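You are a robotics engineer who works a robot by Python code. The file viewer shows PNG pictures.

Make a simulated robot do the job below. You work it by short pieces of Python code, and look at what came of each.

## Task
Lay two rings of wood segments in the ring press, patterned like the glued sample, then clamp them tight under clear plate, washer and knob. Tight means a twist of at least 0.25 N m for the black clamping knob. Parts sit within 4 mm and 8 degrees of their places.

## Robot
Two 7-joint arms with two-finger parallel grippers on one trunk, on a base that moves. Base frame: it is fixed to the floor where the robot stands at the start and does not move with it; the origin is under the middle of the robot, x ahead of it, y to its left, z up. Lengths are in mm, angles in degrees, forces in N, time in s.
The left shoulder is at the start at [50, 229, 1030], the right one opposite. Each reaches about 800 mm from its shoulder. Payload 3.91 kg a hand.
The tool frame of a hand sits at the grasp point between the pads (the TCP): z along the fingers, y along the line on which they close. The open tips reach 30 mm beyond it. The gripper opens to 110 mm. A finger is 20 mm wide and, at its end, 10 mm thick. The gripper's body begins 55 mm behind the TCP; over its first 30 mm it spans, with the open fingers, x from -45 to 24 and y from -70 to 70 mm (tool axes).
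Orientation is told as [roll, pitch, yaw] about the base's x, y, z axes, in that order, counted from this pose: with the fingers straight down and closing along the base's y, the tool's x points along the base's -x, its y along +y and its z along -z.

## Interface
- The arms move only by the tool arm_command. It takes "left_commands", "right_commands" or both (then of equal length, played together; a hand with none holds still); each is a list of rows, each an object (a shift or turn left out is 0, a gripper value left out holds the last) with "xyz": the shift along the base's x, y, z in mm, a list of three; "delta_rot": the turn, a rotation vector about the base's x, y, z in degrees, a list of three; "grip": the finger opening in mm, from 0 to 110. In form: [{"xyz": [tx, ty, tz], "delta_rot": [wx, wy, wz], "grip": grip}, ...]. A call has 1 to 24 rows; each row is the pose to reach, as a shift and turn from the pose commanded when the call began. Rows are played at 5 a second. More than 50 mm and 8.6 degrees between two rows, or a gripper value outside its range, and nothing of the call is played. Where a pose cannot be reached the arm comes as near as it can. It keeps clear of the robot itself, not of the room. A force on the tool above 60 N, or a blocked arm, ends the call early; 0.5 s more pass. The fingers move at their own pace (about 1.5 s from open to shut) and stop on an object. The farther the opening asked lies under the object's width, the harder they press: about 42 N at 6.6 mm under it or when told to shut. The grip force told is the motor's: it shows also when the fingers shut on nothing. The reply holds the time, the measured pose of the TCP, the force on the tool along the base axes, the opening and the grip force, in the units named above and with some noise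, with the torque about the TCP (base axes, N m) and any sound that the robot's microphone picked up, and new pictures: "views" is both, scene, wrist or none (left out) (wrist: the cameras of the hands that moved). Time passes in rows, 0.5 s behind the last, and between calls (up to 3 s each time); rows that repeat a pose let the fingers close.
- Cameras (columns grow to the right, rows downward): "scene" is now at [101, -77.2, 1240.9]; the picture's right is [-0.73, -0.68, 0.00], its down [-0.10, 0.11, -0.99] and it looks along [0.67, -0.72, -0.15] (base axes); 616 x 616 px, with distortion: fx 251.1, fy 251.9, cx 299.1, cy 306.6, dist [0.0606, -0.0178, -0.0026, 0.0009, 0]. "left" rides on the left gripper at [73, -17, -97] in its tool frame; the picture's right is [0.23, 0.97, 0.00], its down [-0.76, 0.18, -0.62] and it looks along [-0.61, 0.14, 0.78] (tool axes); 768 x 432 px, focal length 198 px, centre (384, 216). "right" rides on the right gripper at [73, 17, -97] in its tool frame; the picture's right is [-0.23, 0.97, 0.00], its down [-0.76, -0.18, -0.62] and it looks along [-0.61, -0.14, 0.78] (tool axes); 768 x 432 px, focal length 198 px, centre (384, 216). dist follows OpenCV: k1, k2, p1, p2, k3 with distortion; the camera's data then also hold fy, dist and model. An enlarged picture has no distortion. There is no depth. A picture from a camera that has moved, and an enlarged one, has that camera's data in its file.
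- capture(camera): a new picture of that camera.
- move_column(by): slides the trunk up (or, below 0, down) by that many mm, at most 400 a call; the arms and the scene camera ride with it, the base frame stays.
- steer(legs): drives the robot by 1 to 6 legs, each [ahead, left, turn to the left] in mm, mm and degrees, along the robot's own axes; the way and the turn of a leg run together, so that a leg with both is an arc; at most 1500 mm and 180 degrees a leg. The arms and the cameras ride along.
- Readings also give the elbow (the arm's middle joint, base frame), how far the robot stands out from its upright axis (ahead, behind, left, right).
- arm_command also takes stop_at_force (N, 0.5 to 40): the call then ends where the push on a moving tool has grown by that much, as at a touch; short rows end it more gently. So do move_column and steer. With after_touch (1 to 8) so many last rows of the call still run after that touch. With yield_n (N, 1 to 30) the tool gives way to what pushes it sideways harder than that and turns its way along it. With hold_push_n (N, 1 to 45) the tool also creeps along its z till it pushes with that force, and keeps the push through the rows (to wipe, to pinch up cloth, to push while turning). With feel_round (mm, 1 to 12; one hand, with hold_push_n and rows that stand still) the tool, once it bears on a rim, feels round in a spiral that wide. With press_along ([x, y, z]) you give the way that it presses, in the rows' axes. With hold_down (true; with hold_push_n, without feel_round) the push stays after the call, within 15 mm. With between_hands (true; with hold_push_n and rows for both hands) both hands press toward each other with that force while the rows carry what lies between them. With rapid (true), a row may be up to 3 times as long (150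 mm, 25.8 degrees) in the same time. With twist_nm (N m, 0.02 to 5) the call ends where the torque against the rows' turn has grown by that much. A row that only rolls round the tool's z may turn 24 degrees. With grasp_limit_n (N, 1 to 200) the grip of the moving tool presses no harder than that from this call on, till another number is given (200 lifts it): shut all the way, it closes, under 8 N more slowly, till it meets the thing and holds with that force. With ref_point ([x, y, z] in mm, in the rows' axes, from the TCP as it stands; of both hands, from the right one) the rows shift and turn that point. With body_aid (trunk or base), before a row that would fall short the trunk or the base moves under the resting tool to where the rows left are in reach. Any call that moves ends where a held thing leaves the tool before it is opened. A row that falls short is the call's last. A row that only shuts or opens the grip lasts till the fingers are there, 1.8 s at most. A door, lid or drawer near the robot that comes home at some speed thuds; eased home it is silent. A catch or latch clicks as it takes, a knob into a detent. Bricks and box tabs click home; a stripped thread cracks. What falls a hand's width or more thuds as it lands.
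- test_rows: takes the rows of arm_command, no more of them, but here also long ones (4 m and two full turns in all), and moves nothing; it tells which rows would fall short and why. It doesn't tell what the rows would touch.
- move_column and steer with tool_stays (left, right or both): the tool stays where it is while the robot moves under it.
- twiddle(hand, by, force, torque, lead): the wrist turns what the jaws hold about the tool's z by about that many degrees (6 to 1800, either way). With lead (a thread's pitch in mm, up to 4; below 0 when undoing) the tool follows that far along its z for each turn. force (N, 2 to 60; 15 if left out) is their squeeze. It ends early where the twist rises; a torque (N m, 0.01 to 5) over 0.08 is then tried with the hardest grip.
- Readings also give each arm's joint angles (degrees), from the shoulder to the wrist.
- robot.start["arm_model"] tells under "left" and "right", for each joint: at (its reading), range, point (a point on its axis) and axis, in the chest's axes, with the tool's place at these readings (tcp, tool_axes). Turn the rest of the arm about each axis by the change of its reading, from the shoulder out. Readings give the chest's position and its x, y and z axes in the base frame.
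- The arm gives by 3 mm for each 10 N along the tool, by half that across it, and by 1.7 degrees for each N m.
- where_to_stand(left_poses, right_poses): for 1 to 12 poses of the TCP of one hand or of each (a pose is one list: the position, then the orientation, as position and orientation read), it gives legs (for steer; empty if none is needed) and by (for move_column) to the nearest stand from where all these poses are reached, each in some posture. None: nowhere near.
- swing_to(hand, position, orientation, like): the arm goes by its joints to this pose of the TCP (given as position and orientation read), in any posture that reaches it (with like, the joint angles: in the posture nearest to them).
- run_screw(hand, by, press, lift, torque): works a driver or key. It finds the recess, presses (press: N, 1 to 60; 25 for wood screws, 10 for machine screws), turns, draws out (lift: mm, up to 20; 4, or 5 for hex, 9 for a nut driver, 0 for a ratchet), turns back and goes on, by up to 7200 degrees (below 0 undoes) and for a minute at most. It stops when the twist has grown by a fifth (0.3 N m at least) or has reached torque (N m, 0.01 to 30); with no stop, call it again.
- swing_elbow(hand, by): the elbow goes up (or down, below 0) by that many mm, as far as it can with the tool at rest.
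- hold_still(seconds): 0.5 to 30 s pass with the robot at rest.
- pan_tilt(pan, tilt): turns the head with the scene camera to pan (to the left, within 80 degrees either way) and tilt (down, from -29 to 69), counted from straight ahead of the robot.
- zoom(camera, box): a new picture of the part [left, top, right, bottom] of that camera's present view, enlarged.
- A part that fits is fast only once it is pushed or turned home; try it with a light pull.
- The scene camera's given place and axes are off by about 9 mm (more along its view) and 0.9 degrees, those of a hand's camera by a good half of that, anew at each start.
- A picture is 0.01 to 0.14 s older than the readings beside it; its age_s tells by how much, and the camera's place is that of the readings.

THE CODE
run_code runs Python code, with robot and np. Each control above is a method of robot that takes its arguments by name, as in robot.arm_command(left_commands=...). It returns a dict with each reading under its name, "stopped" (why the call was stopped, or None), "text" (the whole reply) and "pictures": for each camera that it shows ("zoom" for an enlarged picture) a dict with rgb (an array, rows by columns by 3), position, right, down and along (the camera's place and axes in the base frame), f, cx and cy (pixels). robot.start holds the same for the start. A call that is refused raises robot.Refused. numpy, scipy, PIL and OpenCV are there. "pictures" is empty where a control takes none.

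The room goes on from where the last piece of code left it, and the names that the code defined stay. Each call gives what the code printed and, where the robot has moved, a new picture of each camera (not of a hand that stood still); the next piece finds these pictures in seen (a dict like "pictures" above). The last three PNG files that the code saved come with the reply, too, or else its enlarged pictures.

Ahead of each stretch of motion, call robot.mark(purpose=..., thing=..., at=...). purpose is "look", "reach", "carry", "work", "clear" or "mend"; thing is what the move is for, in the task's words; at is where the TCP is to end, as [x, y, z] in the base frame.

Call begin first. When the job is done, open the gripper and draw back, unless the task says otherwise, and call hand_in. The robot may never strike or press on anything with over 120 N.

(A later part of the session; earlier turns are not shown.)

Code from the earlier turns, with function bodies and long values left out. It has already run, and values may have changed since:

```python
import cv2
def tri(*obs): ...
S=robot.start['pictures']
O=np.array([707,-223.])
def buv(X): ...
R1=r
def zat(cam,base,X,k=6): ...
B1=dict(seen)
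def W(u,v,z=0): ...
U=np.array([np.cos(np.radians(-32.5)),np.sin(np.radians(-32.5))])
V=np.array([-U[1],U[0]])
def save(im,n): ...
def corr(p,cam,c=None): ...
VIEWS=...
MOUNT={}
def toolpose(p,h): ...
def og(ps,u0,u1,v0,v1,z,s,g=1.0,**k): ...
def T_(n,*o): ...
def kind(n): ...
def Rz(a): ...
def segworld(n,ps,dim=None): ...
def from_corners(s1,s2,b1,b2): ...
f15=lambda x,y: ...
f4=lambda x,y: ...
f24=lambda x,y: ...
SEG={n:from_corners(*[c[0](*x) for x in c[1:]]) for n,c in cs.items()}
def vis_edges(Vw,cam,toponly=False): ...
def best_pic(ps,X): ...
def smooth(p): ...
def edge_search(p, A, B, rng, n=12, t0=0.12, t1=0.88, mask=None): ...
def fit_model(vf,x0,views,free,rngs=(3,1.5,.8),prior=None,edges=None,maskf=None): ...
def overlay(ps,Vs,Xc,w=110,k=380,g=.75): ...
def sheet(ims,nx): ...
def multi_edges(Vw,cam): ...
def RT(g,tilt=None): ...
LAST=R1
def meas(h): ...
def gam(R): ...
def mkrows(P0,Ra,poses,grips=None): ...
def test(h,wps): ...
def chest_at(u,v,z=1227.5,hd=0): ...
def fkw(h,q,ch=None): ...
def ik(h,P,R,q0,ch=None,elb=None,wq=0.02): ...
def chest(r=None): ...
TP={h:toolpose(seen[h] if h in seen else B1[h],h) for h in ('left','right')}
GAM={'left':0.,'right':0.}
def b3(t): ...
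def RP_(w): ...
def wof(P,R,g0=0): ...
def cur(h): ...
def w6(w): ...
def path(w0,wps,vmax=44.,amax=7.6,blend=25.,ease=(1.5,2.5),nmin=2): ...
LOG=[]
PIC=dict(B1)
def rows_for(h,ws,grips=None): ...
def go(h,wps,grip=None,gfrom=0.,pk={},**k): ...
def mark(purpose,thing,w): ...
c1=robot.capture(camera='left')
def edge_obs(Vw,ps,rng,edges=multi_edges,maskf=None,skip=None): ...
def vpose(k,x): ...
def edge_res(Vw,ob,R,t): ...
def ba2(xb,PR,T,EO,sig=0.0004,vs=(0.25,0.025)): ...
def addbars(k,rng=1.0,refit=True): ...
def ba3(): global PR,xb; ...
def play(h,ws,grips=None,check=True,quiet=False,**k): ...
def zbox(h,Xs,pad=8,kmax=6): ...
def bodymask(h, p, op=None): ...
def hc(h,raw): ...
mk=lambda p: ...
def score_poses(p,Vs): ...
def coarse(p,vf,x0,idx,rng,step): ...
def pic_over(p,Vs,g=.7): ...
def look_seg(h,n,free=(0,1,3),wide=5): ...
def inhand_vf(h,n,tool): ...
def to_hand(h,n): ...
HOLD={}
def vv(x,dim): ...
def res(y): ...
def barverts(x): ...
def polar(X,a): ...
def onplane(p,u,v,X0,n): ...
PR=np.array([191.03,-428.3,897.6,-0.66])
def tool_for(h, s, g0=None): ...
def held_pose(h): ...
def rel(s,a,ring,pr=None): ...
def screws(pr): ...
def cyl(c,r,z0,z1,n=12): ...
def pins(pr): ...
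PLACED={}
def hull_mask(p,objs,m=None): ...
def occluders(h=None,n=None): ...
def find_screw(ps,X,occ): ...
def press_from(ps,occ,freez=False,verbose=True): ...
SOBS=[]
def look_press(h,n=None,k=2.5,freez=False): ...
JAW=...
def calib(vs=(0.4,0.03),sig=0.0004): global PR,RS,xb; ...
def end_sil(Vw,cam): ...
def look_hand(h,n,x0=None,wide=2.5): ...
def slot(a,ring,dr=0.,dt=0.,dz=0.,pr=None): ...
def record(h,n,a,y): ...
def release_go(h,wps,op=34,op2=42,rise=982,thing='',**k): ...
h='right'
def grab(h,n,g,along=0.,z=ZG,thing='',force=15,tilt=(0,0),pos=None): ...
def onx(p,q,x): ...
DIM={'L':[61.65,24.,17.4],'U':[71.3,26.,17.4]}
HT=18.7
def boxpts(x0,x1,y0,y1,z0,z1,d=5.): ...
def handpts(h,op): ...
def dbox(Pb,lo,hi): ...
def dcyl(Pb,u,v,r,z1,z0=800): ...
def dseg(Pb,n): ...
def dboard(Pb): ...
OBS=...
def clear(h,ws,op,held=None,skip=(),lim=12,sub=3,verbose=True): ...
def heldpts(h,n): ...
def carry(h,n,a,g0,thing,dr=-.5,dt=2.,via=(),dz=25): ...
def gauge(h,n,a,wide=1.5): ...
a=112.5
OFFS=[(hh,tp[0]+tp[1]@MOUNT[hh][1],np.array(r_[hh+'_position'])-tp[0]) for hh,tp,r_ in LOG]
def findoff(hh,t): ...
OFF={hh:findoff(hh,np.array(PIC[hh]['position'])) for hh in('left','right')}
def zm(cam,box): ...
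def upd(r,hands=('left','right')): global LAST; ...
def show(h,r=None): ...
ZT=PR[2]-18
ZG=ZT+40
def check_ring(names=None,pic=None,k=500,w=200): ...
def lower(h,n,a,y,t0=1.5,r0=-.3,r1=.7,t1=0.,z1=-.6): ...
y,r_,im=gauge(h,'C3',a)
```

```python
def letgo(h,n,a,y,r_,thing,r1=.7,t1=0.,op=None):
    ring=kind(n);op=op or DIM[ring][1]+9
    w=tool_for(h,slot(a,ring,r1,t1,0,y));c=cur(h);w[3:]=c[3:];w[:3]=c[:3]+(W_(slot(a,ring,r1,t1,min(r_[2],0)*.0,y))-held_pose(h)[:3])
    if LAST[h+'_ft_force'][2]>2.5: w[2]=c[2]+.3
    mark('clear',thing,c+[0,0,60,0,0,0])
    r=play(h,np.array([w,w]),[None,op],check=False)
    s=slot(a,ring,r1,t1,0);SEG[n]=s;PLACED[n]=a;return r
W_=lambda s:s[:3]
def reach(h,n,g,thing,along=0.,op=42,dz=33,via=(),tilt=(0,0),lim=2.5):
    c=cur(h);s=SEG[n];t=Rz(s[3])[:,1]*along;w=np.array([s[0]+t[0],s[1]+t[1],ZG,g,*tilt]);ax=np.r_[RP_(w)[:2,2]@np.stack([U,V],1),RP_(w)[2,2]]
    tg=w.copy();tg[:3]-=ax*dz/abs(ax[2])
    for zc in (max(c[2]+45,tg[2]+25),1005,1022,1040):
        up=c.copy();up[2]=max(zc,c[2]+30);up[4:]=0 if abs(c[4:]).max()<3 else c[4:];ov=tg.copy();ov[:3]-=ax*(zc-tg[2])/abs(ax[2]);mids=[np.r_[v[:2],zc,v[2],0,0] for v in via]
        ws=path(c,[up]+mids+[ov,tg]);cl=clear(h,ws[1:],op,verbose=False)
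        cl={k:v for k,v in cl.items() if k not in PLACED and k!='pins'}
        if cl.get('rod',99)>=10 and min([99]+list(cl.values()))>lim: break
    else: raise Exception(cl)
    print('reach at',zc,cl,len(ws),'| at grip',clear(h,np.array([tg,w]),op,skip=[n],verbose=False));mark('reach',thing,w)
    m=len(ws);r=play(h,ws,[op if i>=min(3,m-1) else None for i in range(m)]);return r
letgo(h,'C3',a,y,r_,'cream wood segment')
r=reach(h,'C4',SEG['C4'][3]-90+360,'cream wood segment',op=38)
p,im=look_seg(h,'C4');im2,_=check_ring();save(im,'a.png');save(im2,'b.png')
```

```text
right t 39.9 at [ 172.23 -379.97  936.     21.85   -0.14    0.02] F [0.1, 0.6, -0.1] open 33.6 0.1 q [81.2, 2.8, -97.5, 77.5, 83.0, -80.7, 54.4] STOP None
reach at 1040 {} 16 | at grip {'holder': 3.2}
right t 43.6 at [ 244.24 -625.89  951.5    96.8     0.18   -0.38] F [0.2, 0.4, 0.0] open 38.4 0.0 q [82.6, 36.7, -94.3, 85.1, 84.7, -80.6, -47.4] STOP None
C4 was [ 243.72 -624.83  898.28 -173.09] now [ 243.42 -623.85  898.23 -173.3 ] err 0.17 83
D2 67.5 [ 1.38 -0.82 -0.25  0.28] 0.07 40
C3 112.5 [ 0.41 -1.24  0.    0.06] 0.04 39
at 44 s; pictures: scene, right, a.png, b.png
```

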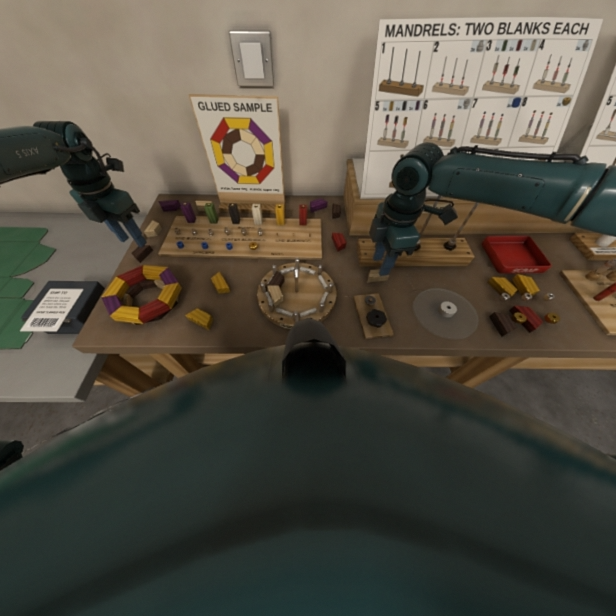

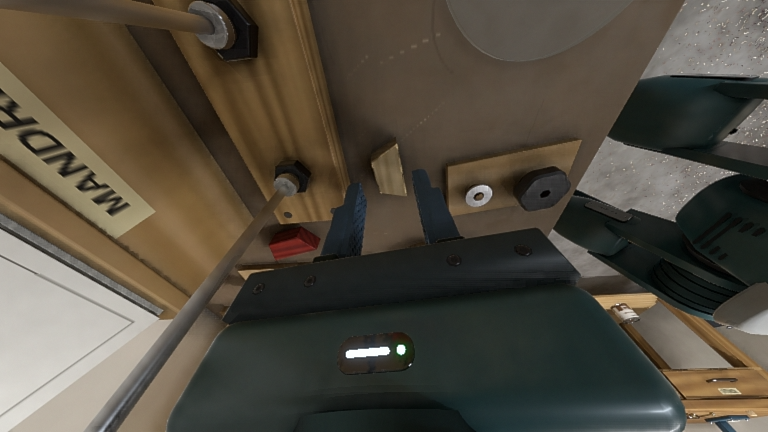

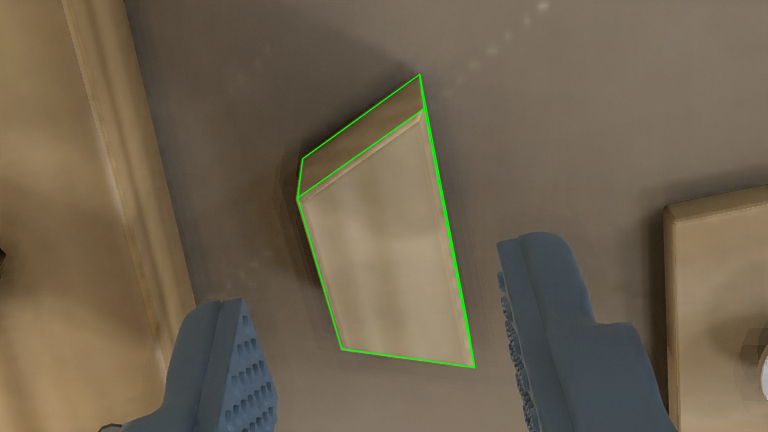

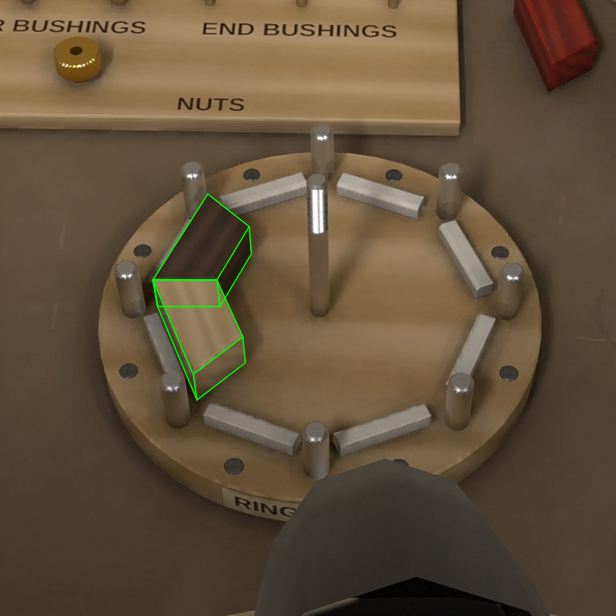

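```python
pb=corr(zm('right',[520,40,768,350]),'right');save(cv2.resize((255*(pb['rgb']/255.)**.55).astype(np.uint8),None,fx=2,fy=2),'a.png')
pR=corr(PIC['right'],'right');pL=corr(c1['pictures']['left'],'left')
save(cv2.resize((255*(pL['rgb'][:150,400:]/255.)**.55).astype(np.uint8),None,fx=4,fy=4,interpolation=cv2.INTER_CUBIC),'b.png')
cb=buv(chest()[0]);print(cb)
Vn=np.r_[V,0]
for dv in(-160,-100,0,100): print(dv,[buv(onplane(pR,*q,W(0,cb[1]+dv),Vn))-[cb[0],cb[1],0] for q in[(645,78),(700,78),(768,82),(610,125)]])
for dv in(-160,-100,0,100): print(dv,[buv(onplane(pL,*q,W(0,cb[1]+dv),Vn))-[cb[0],cb[1],0] for q in[(470,55),(520,45),(560,10),(600,72),(768,65)]])
```

```text
[-274.91 -439.31 1225.  ]
-160 [array([ -68.46, -160.  ,  508.66]), array([-108.52, -160.  ,  573.34]), array([-114.16, -160.  ,  659.32]), array([ 221.03, -160.  ,  772.05])]
-100 [array([-397.13, -100.  ,  198.99]), array([-459.85, -100.  ,  300.24]), array([-468.67, -100.  ,  434.83]), array([  56.04, -100.  ,  611.31])]
0 [array([-944.92,   -0.  , -317.14]), array([-1045.39,    -0.  ,  -154.92]), array([-1059.53,     0.  ,    60.68]), array([-218.95,   -0.  ,  343.4 ])]
100 [array([-1492.71,   100.  ,  -833.26]), array([-1630.94,   100.  ,  -610.09]), array([-1650.39,   100.  ,  -313.47]), array([-493.94,  100.  ,   75.49])]
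-160 [array([1170.65, -160.  , 3568.4 ]), array([1382.46, -160.  , 3079.43]), array([3123.7 , -160.  , 5441.03]), array([1007.62, -160.  , 1845.48]), array([1100.56, -160.  , 1570.16])]
-100 [array([ 958.81, -100.  , 2917.57]), array([1115.52, -100.  , 2555.79]), array([2403.82, -100.  , 4303.07]), array([ 838.19, -100.  , 1642.82]), array([ 906.95, -100.  , 1439.12])]
0 [array([ 605.74,   -0.  , 1832.84]), array([ 670.63,   -0.  , 1683.05]), array([1204.02,   -0.  , 2406.48]), array([ 555.8 ,    0.  , 1305.06]), array([ 584.27,   -0.  , 1220.72])]
100 [array([252.67, 100.  , 748.11]), array([225.73, 100.  , 810.32]), array([  4.22, 100.  , 509.89]), array([273.41, 100.  , 967.29]), array([ 261.59,  100.  , 1002.32])]
at 44 s; pictures: a.png, b.png
```

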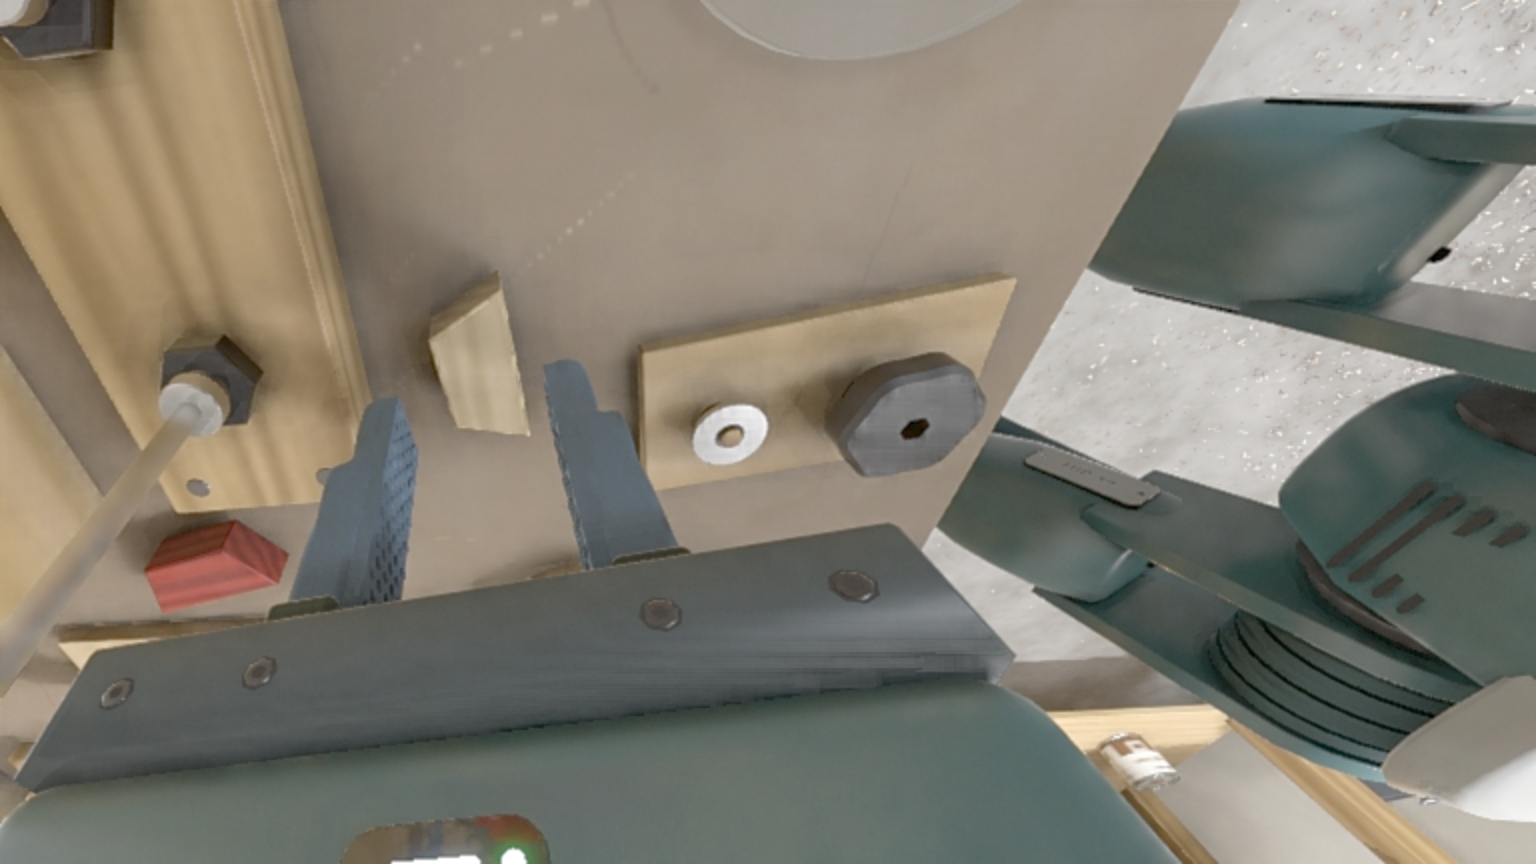

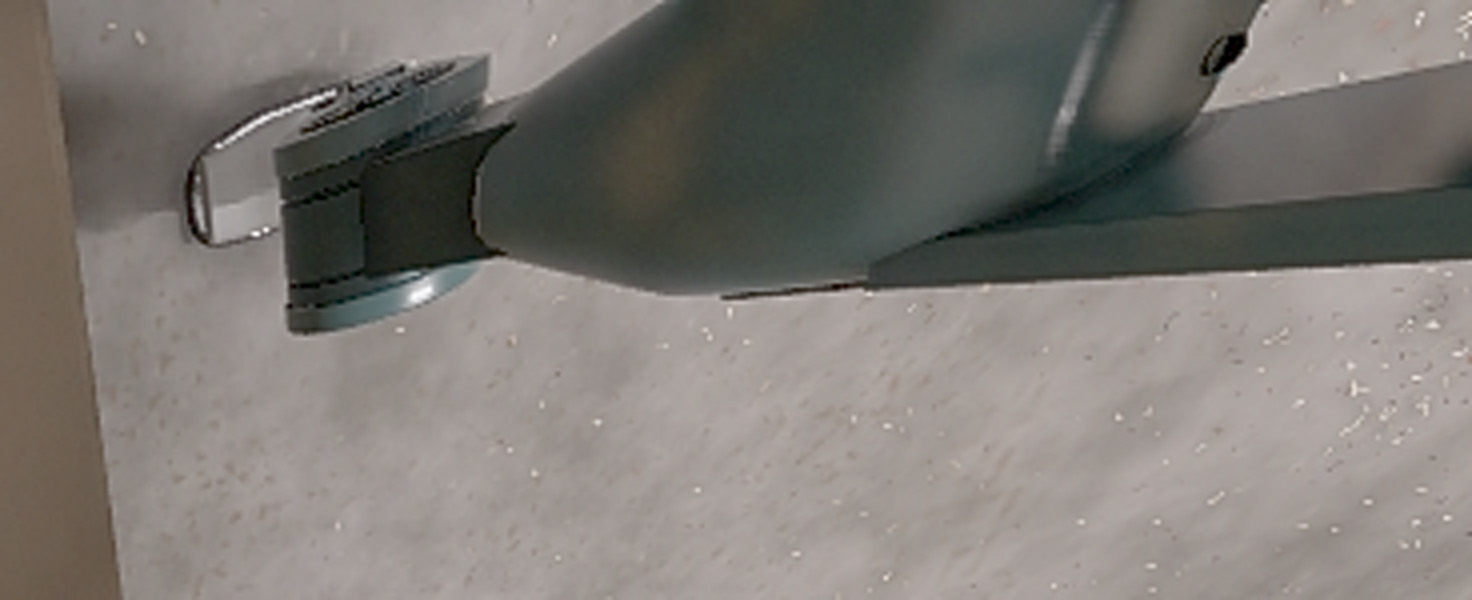

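```python
pbA=pb
r=grab(h,'C4',SEG['C4'][3]-90+360,thing='cream wood segment')
assert 22<r[h+'_opening']<25
p,im0=look_hand(h,'C4',to_hand(h,'C4'))
a=157.5;r=carry(h,'C4',a,67.5,'cream wood segment');y,r_,im=gauge(h,'C4',a);save(np.hstack([im0,im]),'a.png')
pbB=corr(zm('right',[500,0,768,330]),'right');save(cv2.resize((255*(pbB['rgb']/255.)**.55).astype(np.uint8),None,fx=2,fy=2),'b.png')
```

```text
right t 46.1 at [ 243.48 -622.46  920.5    96.82    0.17    0.27] F [0.0, 0.7, -0.5] open 23.6 12.3 q [79.5, 35.3, -95.0, 82.8, 83.0, -78.1, -48.0] STOP None
C4 in hand was [ 1.45  0.   22.27 90.  ] now [ 1.11  0.   21.1  90.  ] err 0.02 18
carry at 1032 {'pins': 5.6, 'mandrels': 11.5, 'C3': 5.4} 11
right t 48.7 at [ 143.34 -408.69  963.     66.67   -0.1     0.2 ] F [0.2, -0.2, -0.7] open 23.6 12.2 q [83.6, 9.7, -95.9, 90.8, 83.7, -83.3, 15.4] STOP None
C4 in hand was [ 1.11  0.   21.1  90.  ] now [ 1.2   0.   21.13 90.  ] err 0.05 17
press [ 190.02 -428.34  898.24   -0.63] d [ 0.06 -0.88  0.71  0.04] screws [3, 4, 5, 6, 7] rms 0.11
rel (out,along,up,yaw) [ 1.06  1.53 24.93 -0.2 ]
at 49 s; pictures: scene, right, a.png, b.png
```

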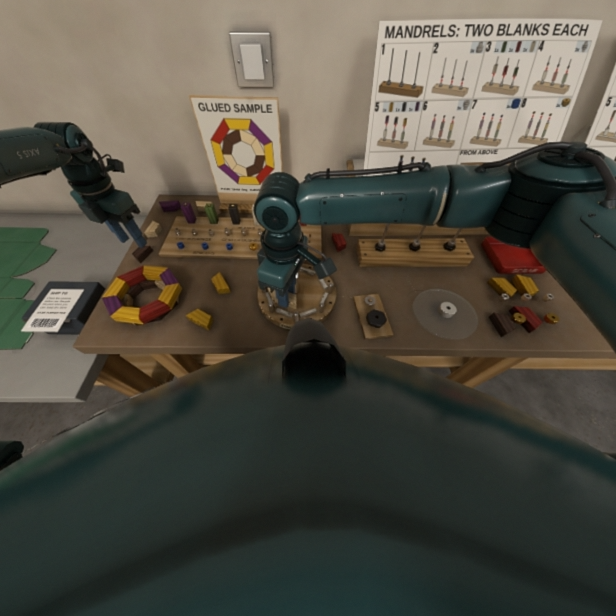

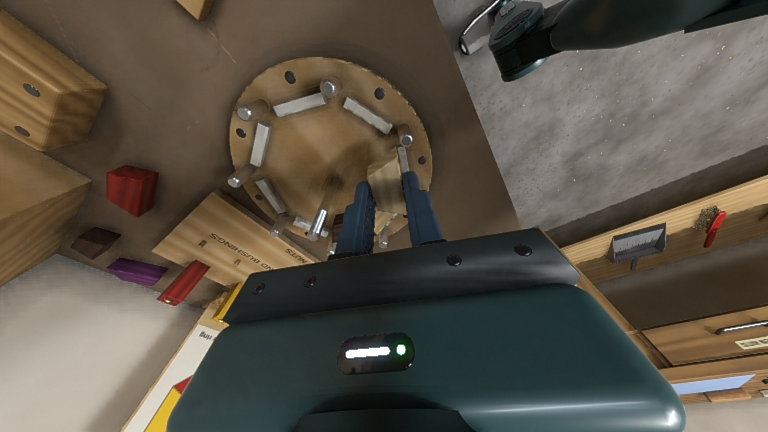

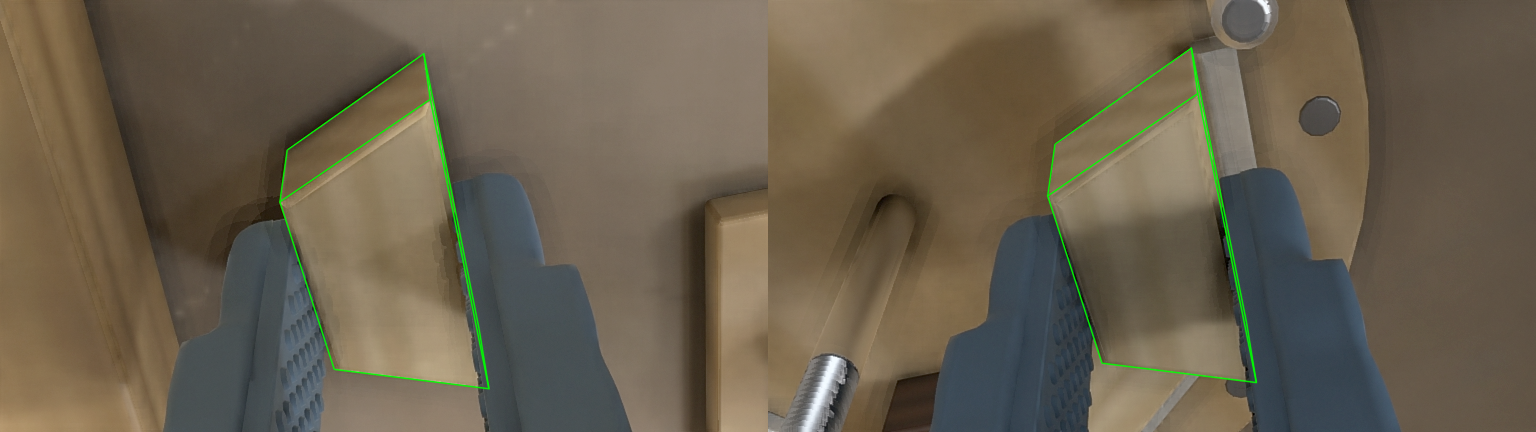

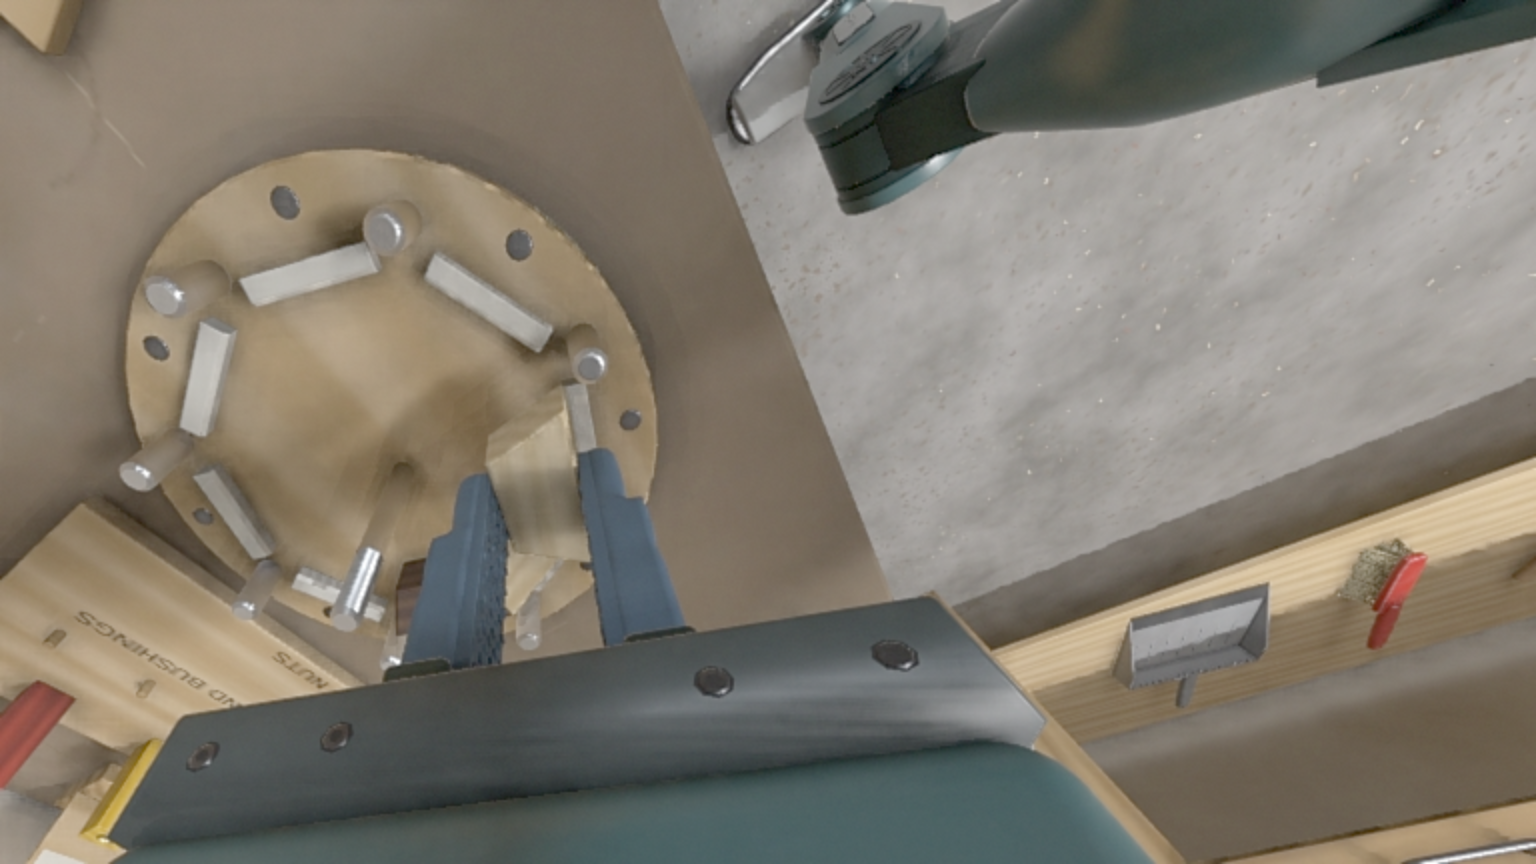

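```python
def auto_lower(h,n,a,y,**k):
    r=lower(h,n,a,y,**k);y,r_,im=gauge(h,n,a);ok=abs(r_[0]-.6)<1.2 and abs(r_[1])<1.5 and r_[2]<2.2 and np.linalg.norm(r[h+'_ft_force'])<12
    return y,r_,pic_over(hc(h,zm(h,[290,110,482,250])),[]),ok
y,r_,im,ok=auto_lower(h,'C4',a,y,t1=0.1,z1=-.8);save(im,'a.png');print(ok)
pL2=corr(dict(c1['pictures']['left']),'left')
for nm,q1,q2 in [('knee',(400+288/4,328/4),(846/2,211/2)),('knee2',(400+276/4,151/4),(806/2,122/2)),('plate',(400+868/4,264/4),(1318/2,78/2)),('toe',(400+190/4,200/4),(730/2,115/2))]:
    X,e=tri((pL2,*q1),(pbB,*q2));print(nm,buv(X)-[cb[0],cb[1],0],e)
X,e=tri((pbA,1035/2,591/2),(pbB,1318/2,85/2));print(buv(X)-[cb[0],cb[1],0],e)
for dv in(-40,0,40): print(dv,[buv(onplane(pbA,q[0]/2,q[1]/2,W(0,cb[1]+dv),Vn))-[cb[0],cb[1],0] for q in[(1282,500),(1340,565),(1430,490),(1390,765),(1530,690)]])
for dv in(100,130,160): print(dv,[buv(onplane(pbA,q[0]/2,q[1]/2,W(0,cb[1]+dv),Vn))-[cb[0],cb[1],0] for q in[(1035,591),(1207,655),(1260,730),(1380,785)]])
```

```text
right t 50.1 at [ 145.72 -408.71  937.6    66.63   -0.06    0.06] F [-0.5, -0.3, 3.9] open 23.6 12.1 q [81.1, 9.2, -97.3, 89.0, 81.4, -81.2, 14.7] STOP None
C4 in hand was [ 1.2   0.   21.13 90.  ] now [ 1.15  0.   21.17 90.  ] err 0.02 18
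press [ 190.82 -428.48  897.32   -0.66] d [ 0.86 -1.02 -0.21  0.01] screws [3, 4, 5, 6, 7] rms 0.12
rel (out,along,up,yaw) [-0.39  0.74  0.41 -0.21]
True
knee [158.67 180.33 475.11] [1.1, 1.1]
knee2 [165.1   93.89 472.23] [0.5, 0.5]
plate [ 54.04 169.21 729.73] [0.8, 0.8]
toe [ 71.92 130.71 -93.77] [3.6, 3.6]
[ 42.99 178.6  720.14] [0.4, 0.4]
-40 [array([122.55, -40.  , 839.85]), array([143.38, -40.  , 882.67]), array([ 56.93, -40.  , 840.89]), array([221.79, -40.  , 967.52]), array([149.09, -40.  , 944.19])]
0 [array([ 53.5 ,  -0.  , 801.55]), array([ 78.02,  -0.  , 851.95]), array([-23.72,  -0.  , 802.77]), array([170.31,   0.  , 951.81]), array([ 84.75,  -0.  , 924.35])]
40 [array([-15.54,  40.  , 763.25]), array([ 12.67,  40.  , 821.23]), array([-104.37,   40.  ,  764.66]), array([118.82,  40.  , 936.09]), array([ 20.4 ,  40.  , 904.51])]
100 [array([125.64, 100.  , 779.58]), array([ 65.08, 100.  , 840.07]), array([ 84.1 , 100.  , 890.08]), array([ 57.87, 100.  , 922.38])]
130 [array([ 93.91, 130.  , 756.9 ]), array([ 28.39, 130.  , 822.35]), array([ 48.96, 130.  , 876.46]), array([ 20.59, 130.  , 911.4 ])]
160 [array([ 62.19, 160.  , 734.22]), array([ -8.3 , 160.  , 804.62]), array([ 13.83, 160.  , 862.83]), array([-16.69, 160.  , 900.42])]
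at 50 s; pictures: scene, right, a.png
```

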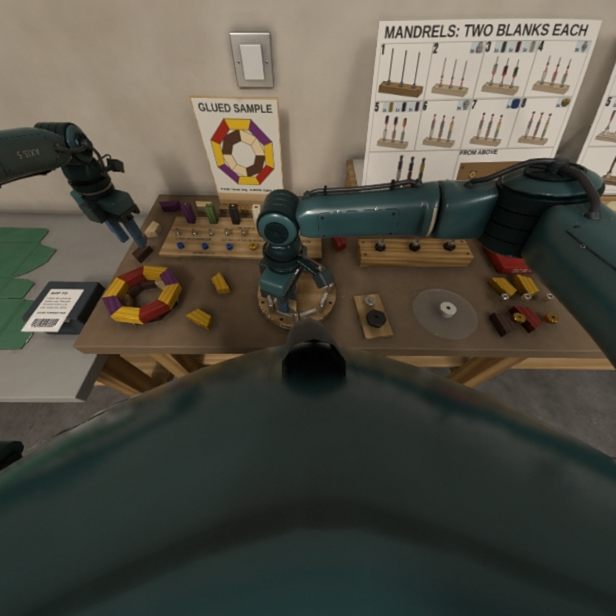

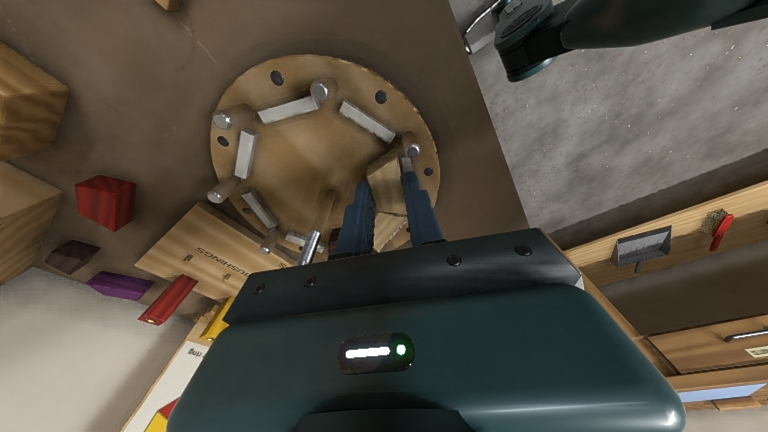

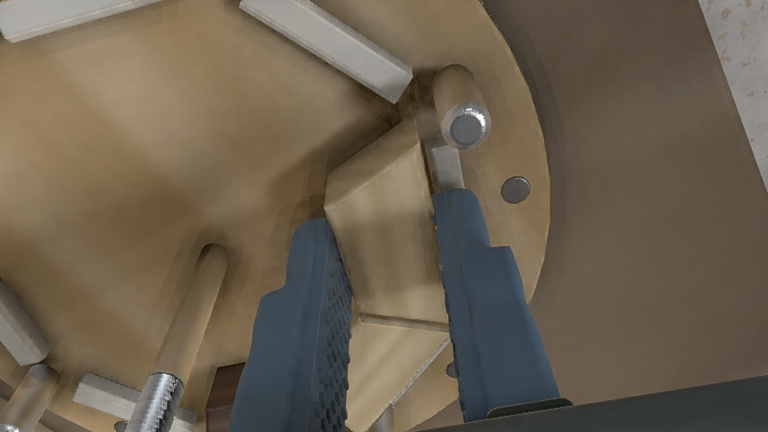

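```python
letgo(h,'C4',a,y,r_,'cream wood segment',t1=0.1)
r=reach(h,'D4',SEG['D4'][3]-90,'dark wood segment',along=16.5,op=33)
p,im=look_seg(h,'D4');im2,_=check_ring();save(im,'a.png');save(im2,'b.png')
pn=hc(h,zbox(h,np.vstack([cyl(W(114,-890),45,900,900)])));save(og([pn],60,160,-930,-830,904,7),'c.png')
```

```text
right t 50.8 at [ 145.18 -405.62  934.6    66.71    0.04    0.11] F [0.6, 1.0, 0.4] open 33.5 0.1 q [80.9, 9.1, -97.4, 88.9, 81.2, -81.0, 14.7] STOP None
reach at 1005 {} 15 | at grip {'nuts': 2.3}
right t 54.3 at [  88.21 -865.8   955.7     5.07   -0.13    0.02] F [0.2, 0.4, -0.1] open 33.5 0.1 q [81.6, 86.2, -96.0, 111.4, 84.0, -76.9, 21.1] STOP None
D4 was [ 105.29 -862.42  899.14   94.7 ] now [ 106.17 -860.89  898.23   94.44] err 0.13 59
D2 67.5 [ 1.4  -0.79 -0.25  0.33] 0.06 41
C3 112.5 [ 0.5  0.5  0.  -0.2] 0.09 34
C4 157.5 [-0.74  0.4   0.    0.18] 0.09 45
at 54 s; pictures: scene, right, a.png, b.png, c.png
```

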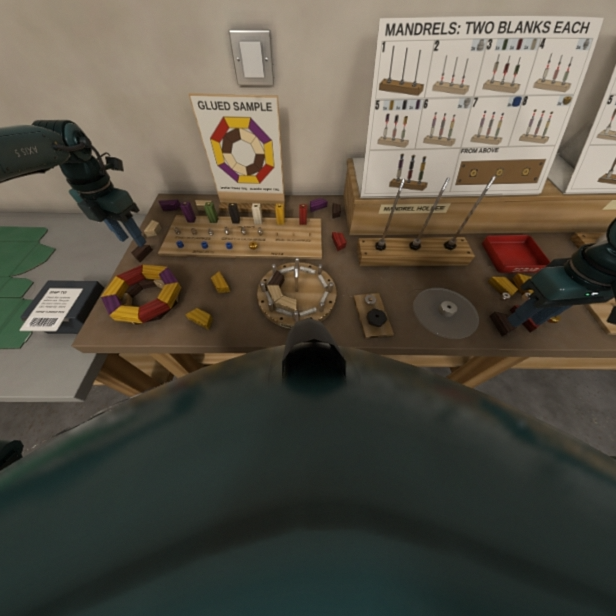

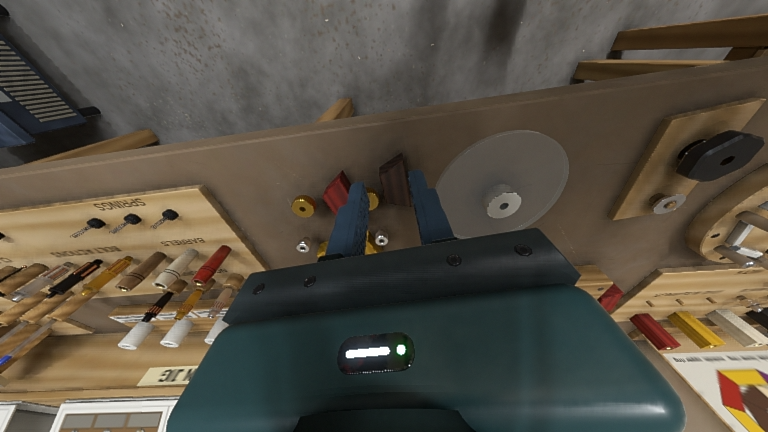

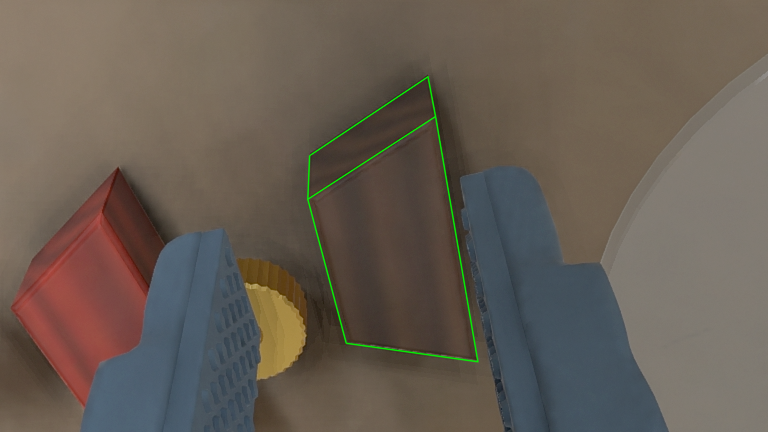

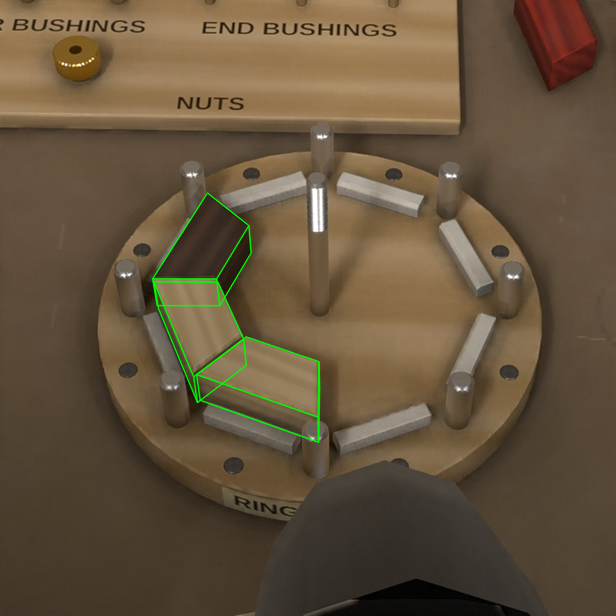

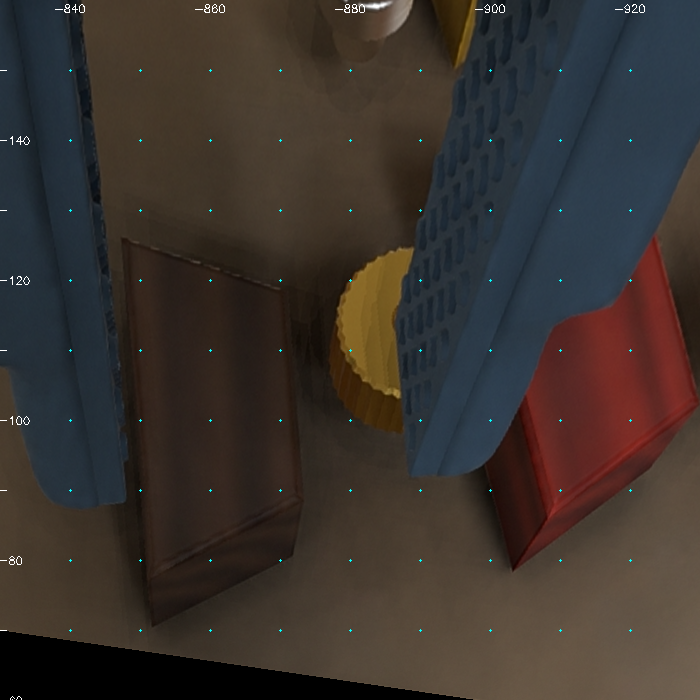

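```python
h='left';r=robot.capture(camera=h)
def refresh(h):
    # the other hand's moves may have shifted the trunk a little
    upd(LAST,[h])
refresh(h);print(cur(h))
old=SEG['D1'].copy();p,im0=look_seg(h,'D1');assert np.abs(SEG['D1']-old).max()<3
r=grab(h,'D1',SEG['D1'][3]-90+360,thing='dark wood segment');assert 22<r[h+'_opening']<25
p,im1=look_hand(h,'D1',to_hand(h,'D1'))
a=-157.5;r=carry(h,'D1',a,112.5,'dark wood segment');y,r_,im=gauge(h,'D1',a);save(np.hstack([im1,im]),'a.png')
pbC=corr(zm('left',[480,0,768,330]),'left');save(cv2.resize((255*(pbC['rgb']/255.)**.55).astype(np.uint8),None,fx=2,fy=2),'b.png')
```

```text
[325.31 -20.41 953.6  160.5    0.02   0.17]
D1 was [ 323.32  -21.2   898.15 -109.61] now [ 324.36  -20.85  898.23 -109.56] err 0.04 70
left t 57.0 at [322.78 -20.71 920.5  160.51   0.    -0.17] F [0.4, -0.7, 0.0] open 23.2 12.6 q [88.2, 34.3, -121.5, 37.0, -64.0, 69.7, -21.4] STOP None
D1 in hand was [ 1.48  0.   22.27 90.  ] now [ 0.07  0.   22.16 90.  ] err 0.09 16
carry at 1032 {'pins': 5.6, 'C4': 5.3} 17
left t 60.9 at [ 146.11 -447.47  962.9   111.64    0.05    0.12] F [-0.2, 0.0, 0.0] open 23.2 12.0 q [102.7, 7.5, -118.4, 93.6, -77.5, 63.3, 11.2] STOP None
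D1 in hand was [ 0.07  0.   22.16 90.  ] now [ 0.16  0.   22.1  90.  ] err 0.03 17
press [ 191.26 -428.39  897.16   -0.69] d [ 1.3  -0.93 -0.37 -0.02] screws [0, 5, 6, 7] rms 0.03
rel (out,along,up,yaw) [-0.6   1.07 24.94 -0.17]
at 61 s; pictures: scene, left, a.png, b.png
```

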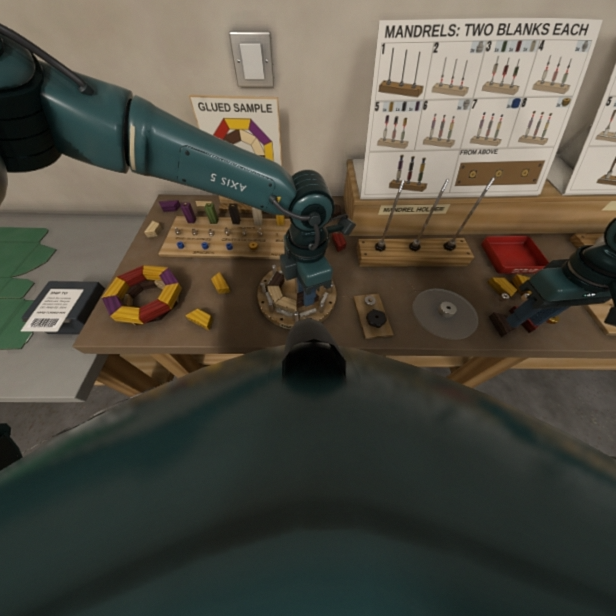

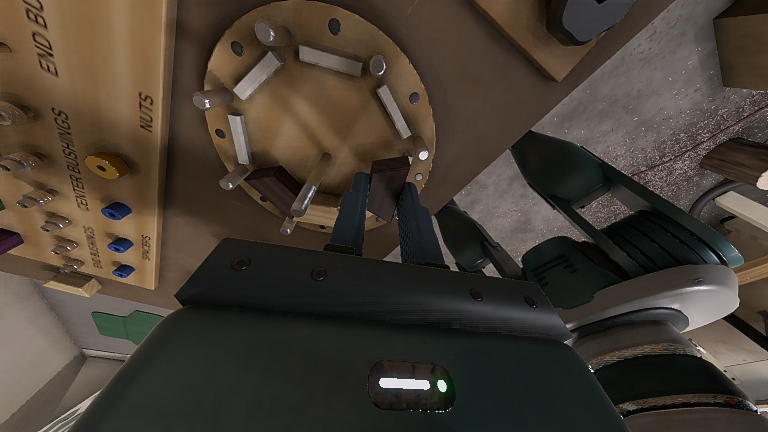

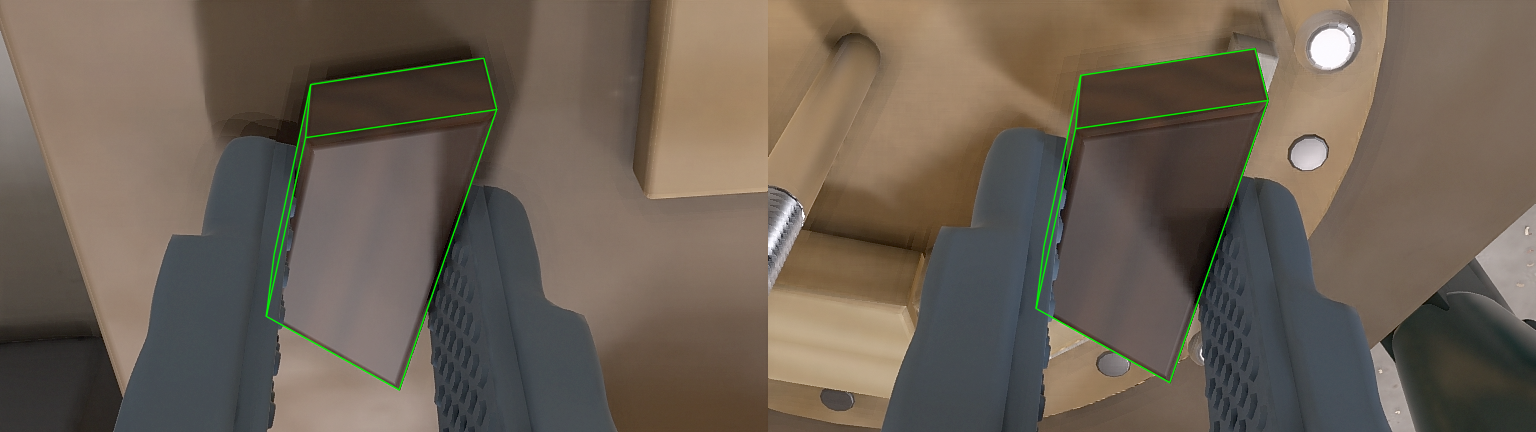

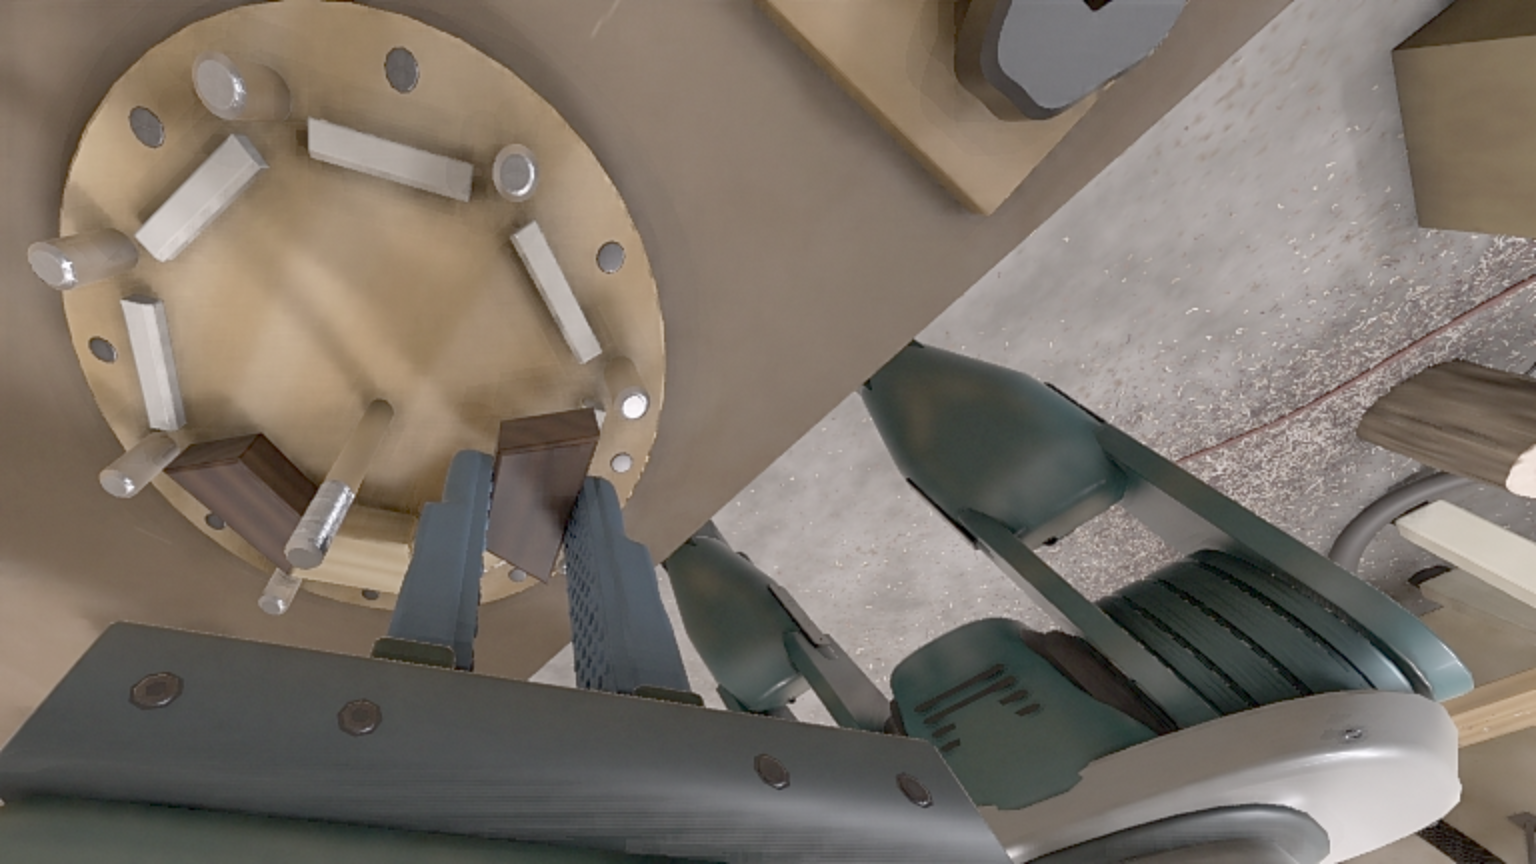

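```python
for q1,q2 in [((1432,484),(1000,667)),((1452,497),(1008,684)),((1332,565),(918,712)),((1352,578),(925,725)),((1520,530),(1040,707)),((1405,608),(948,748)),((1392,762),(982,808)),((1136,290),(908,482)),((1160,490),(832,645)),((1027,460),(770,592))]:
    X,e=tri((pbA,q1[0]/2,q1[1]/2),(pbC,q2[0]/2,q2[1]/2));print(buv(X)-[cb[0],cb[1],0],e)
y,r_,im,ok=auto_lower(h,'D1',a,y,t1=0.3,z1=-.8);save(im,'a.png');print(ok)
```

```text
[ 31.53 -30.08 826.72] [0.7, 0.7]
[ 24.94 -25.79 834.18] [0.9, 0.9]
[ 30.67  31.36 827.4 ] [0.1, 0.1]
[ 28.29  33.14 836.55] [0.3, 0.3]
[ 40.1  -32.35 863.95] [0.2, 0.2]
[ 37.23  26.95 862.38] [0.3, 0.3]
[169.06  -0.67 951.2 ] [0.2, 0.2]
[ 54.92 -76.17 658.34] [0.1, 0.1]
[ -1.22  69.5  714.12] [0.4, 0.4]
[ 39.72  83.91 647.56] [1.6, 1.6]
left t 62.5 at [ 143.09 -446.08  938.9   111.61    0.15    0.04] F [-0.4, -0.1, 1.1] open 23.2 12.0 q [100.4, 6.3, -120.9, 92.6, -79.4, 60.3, 11.9] STOP None
D1 in hand was [ 0.16  0.   22.1  90.  ] now [ 0.82  0.   22.16 90.  ] err 0.05 17
press [ 189.79 -427.43  898.53   -0.7 ] d [-0.17  0.03  1.   -0.03] screws [0, 3, 5, 6, 7] rms 0.02
rel (out,along,up,yaw) [ 0.63  0.73 -0.49 -0.19]
True
at 63 s; pictures: scene, left, a.png
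```

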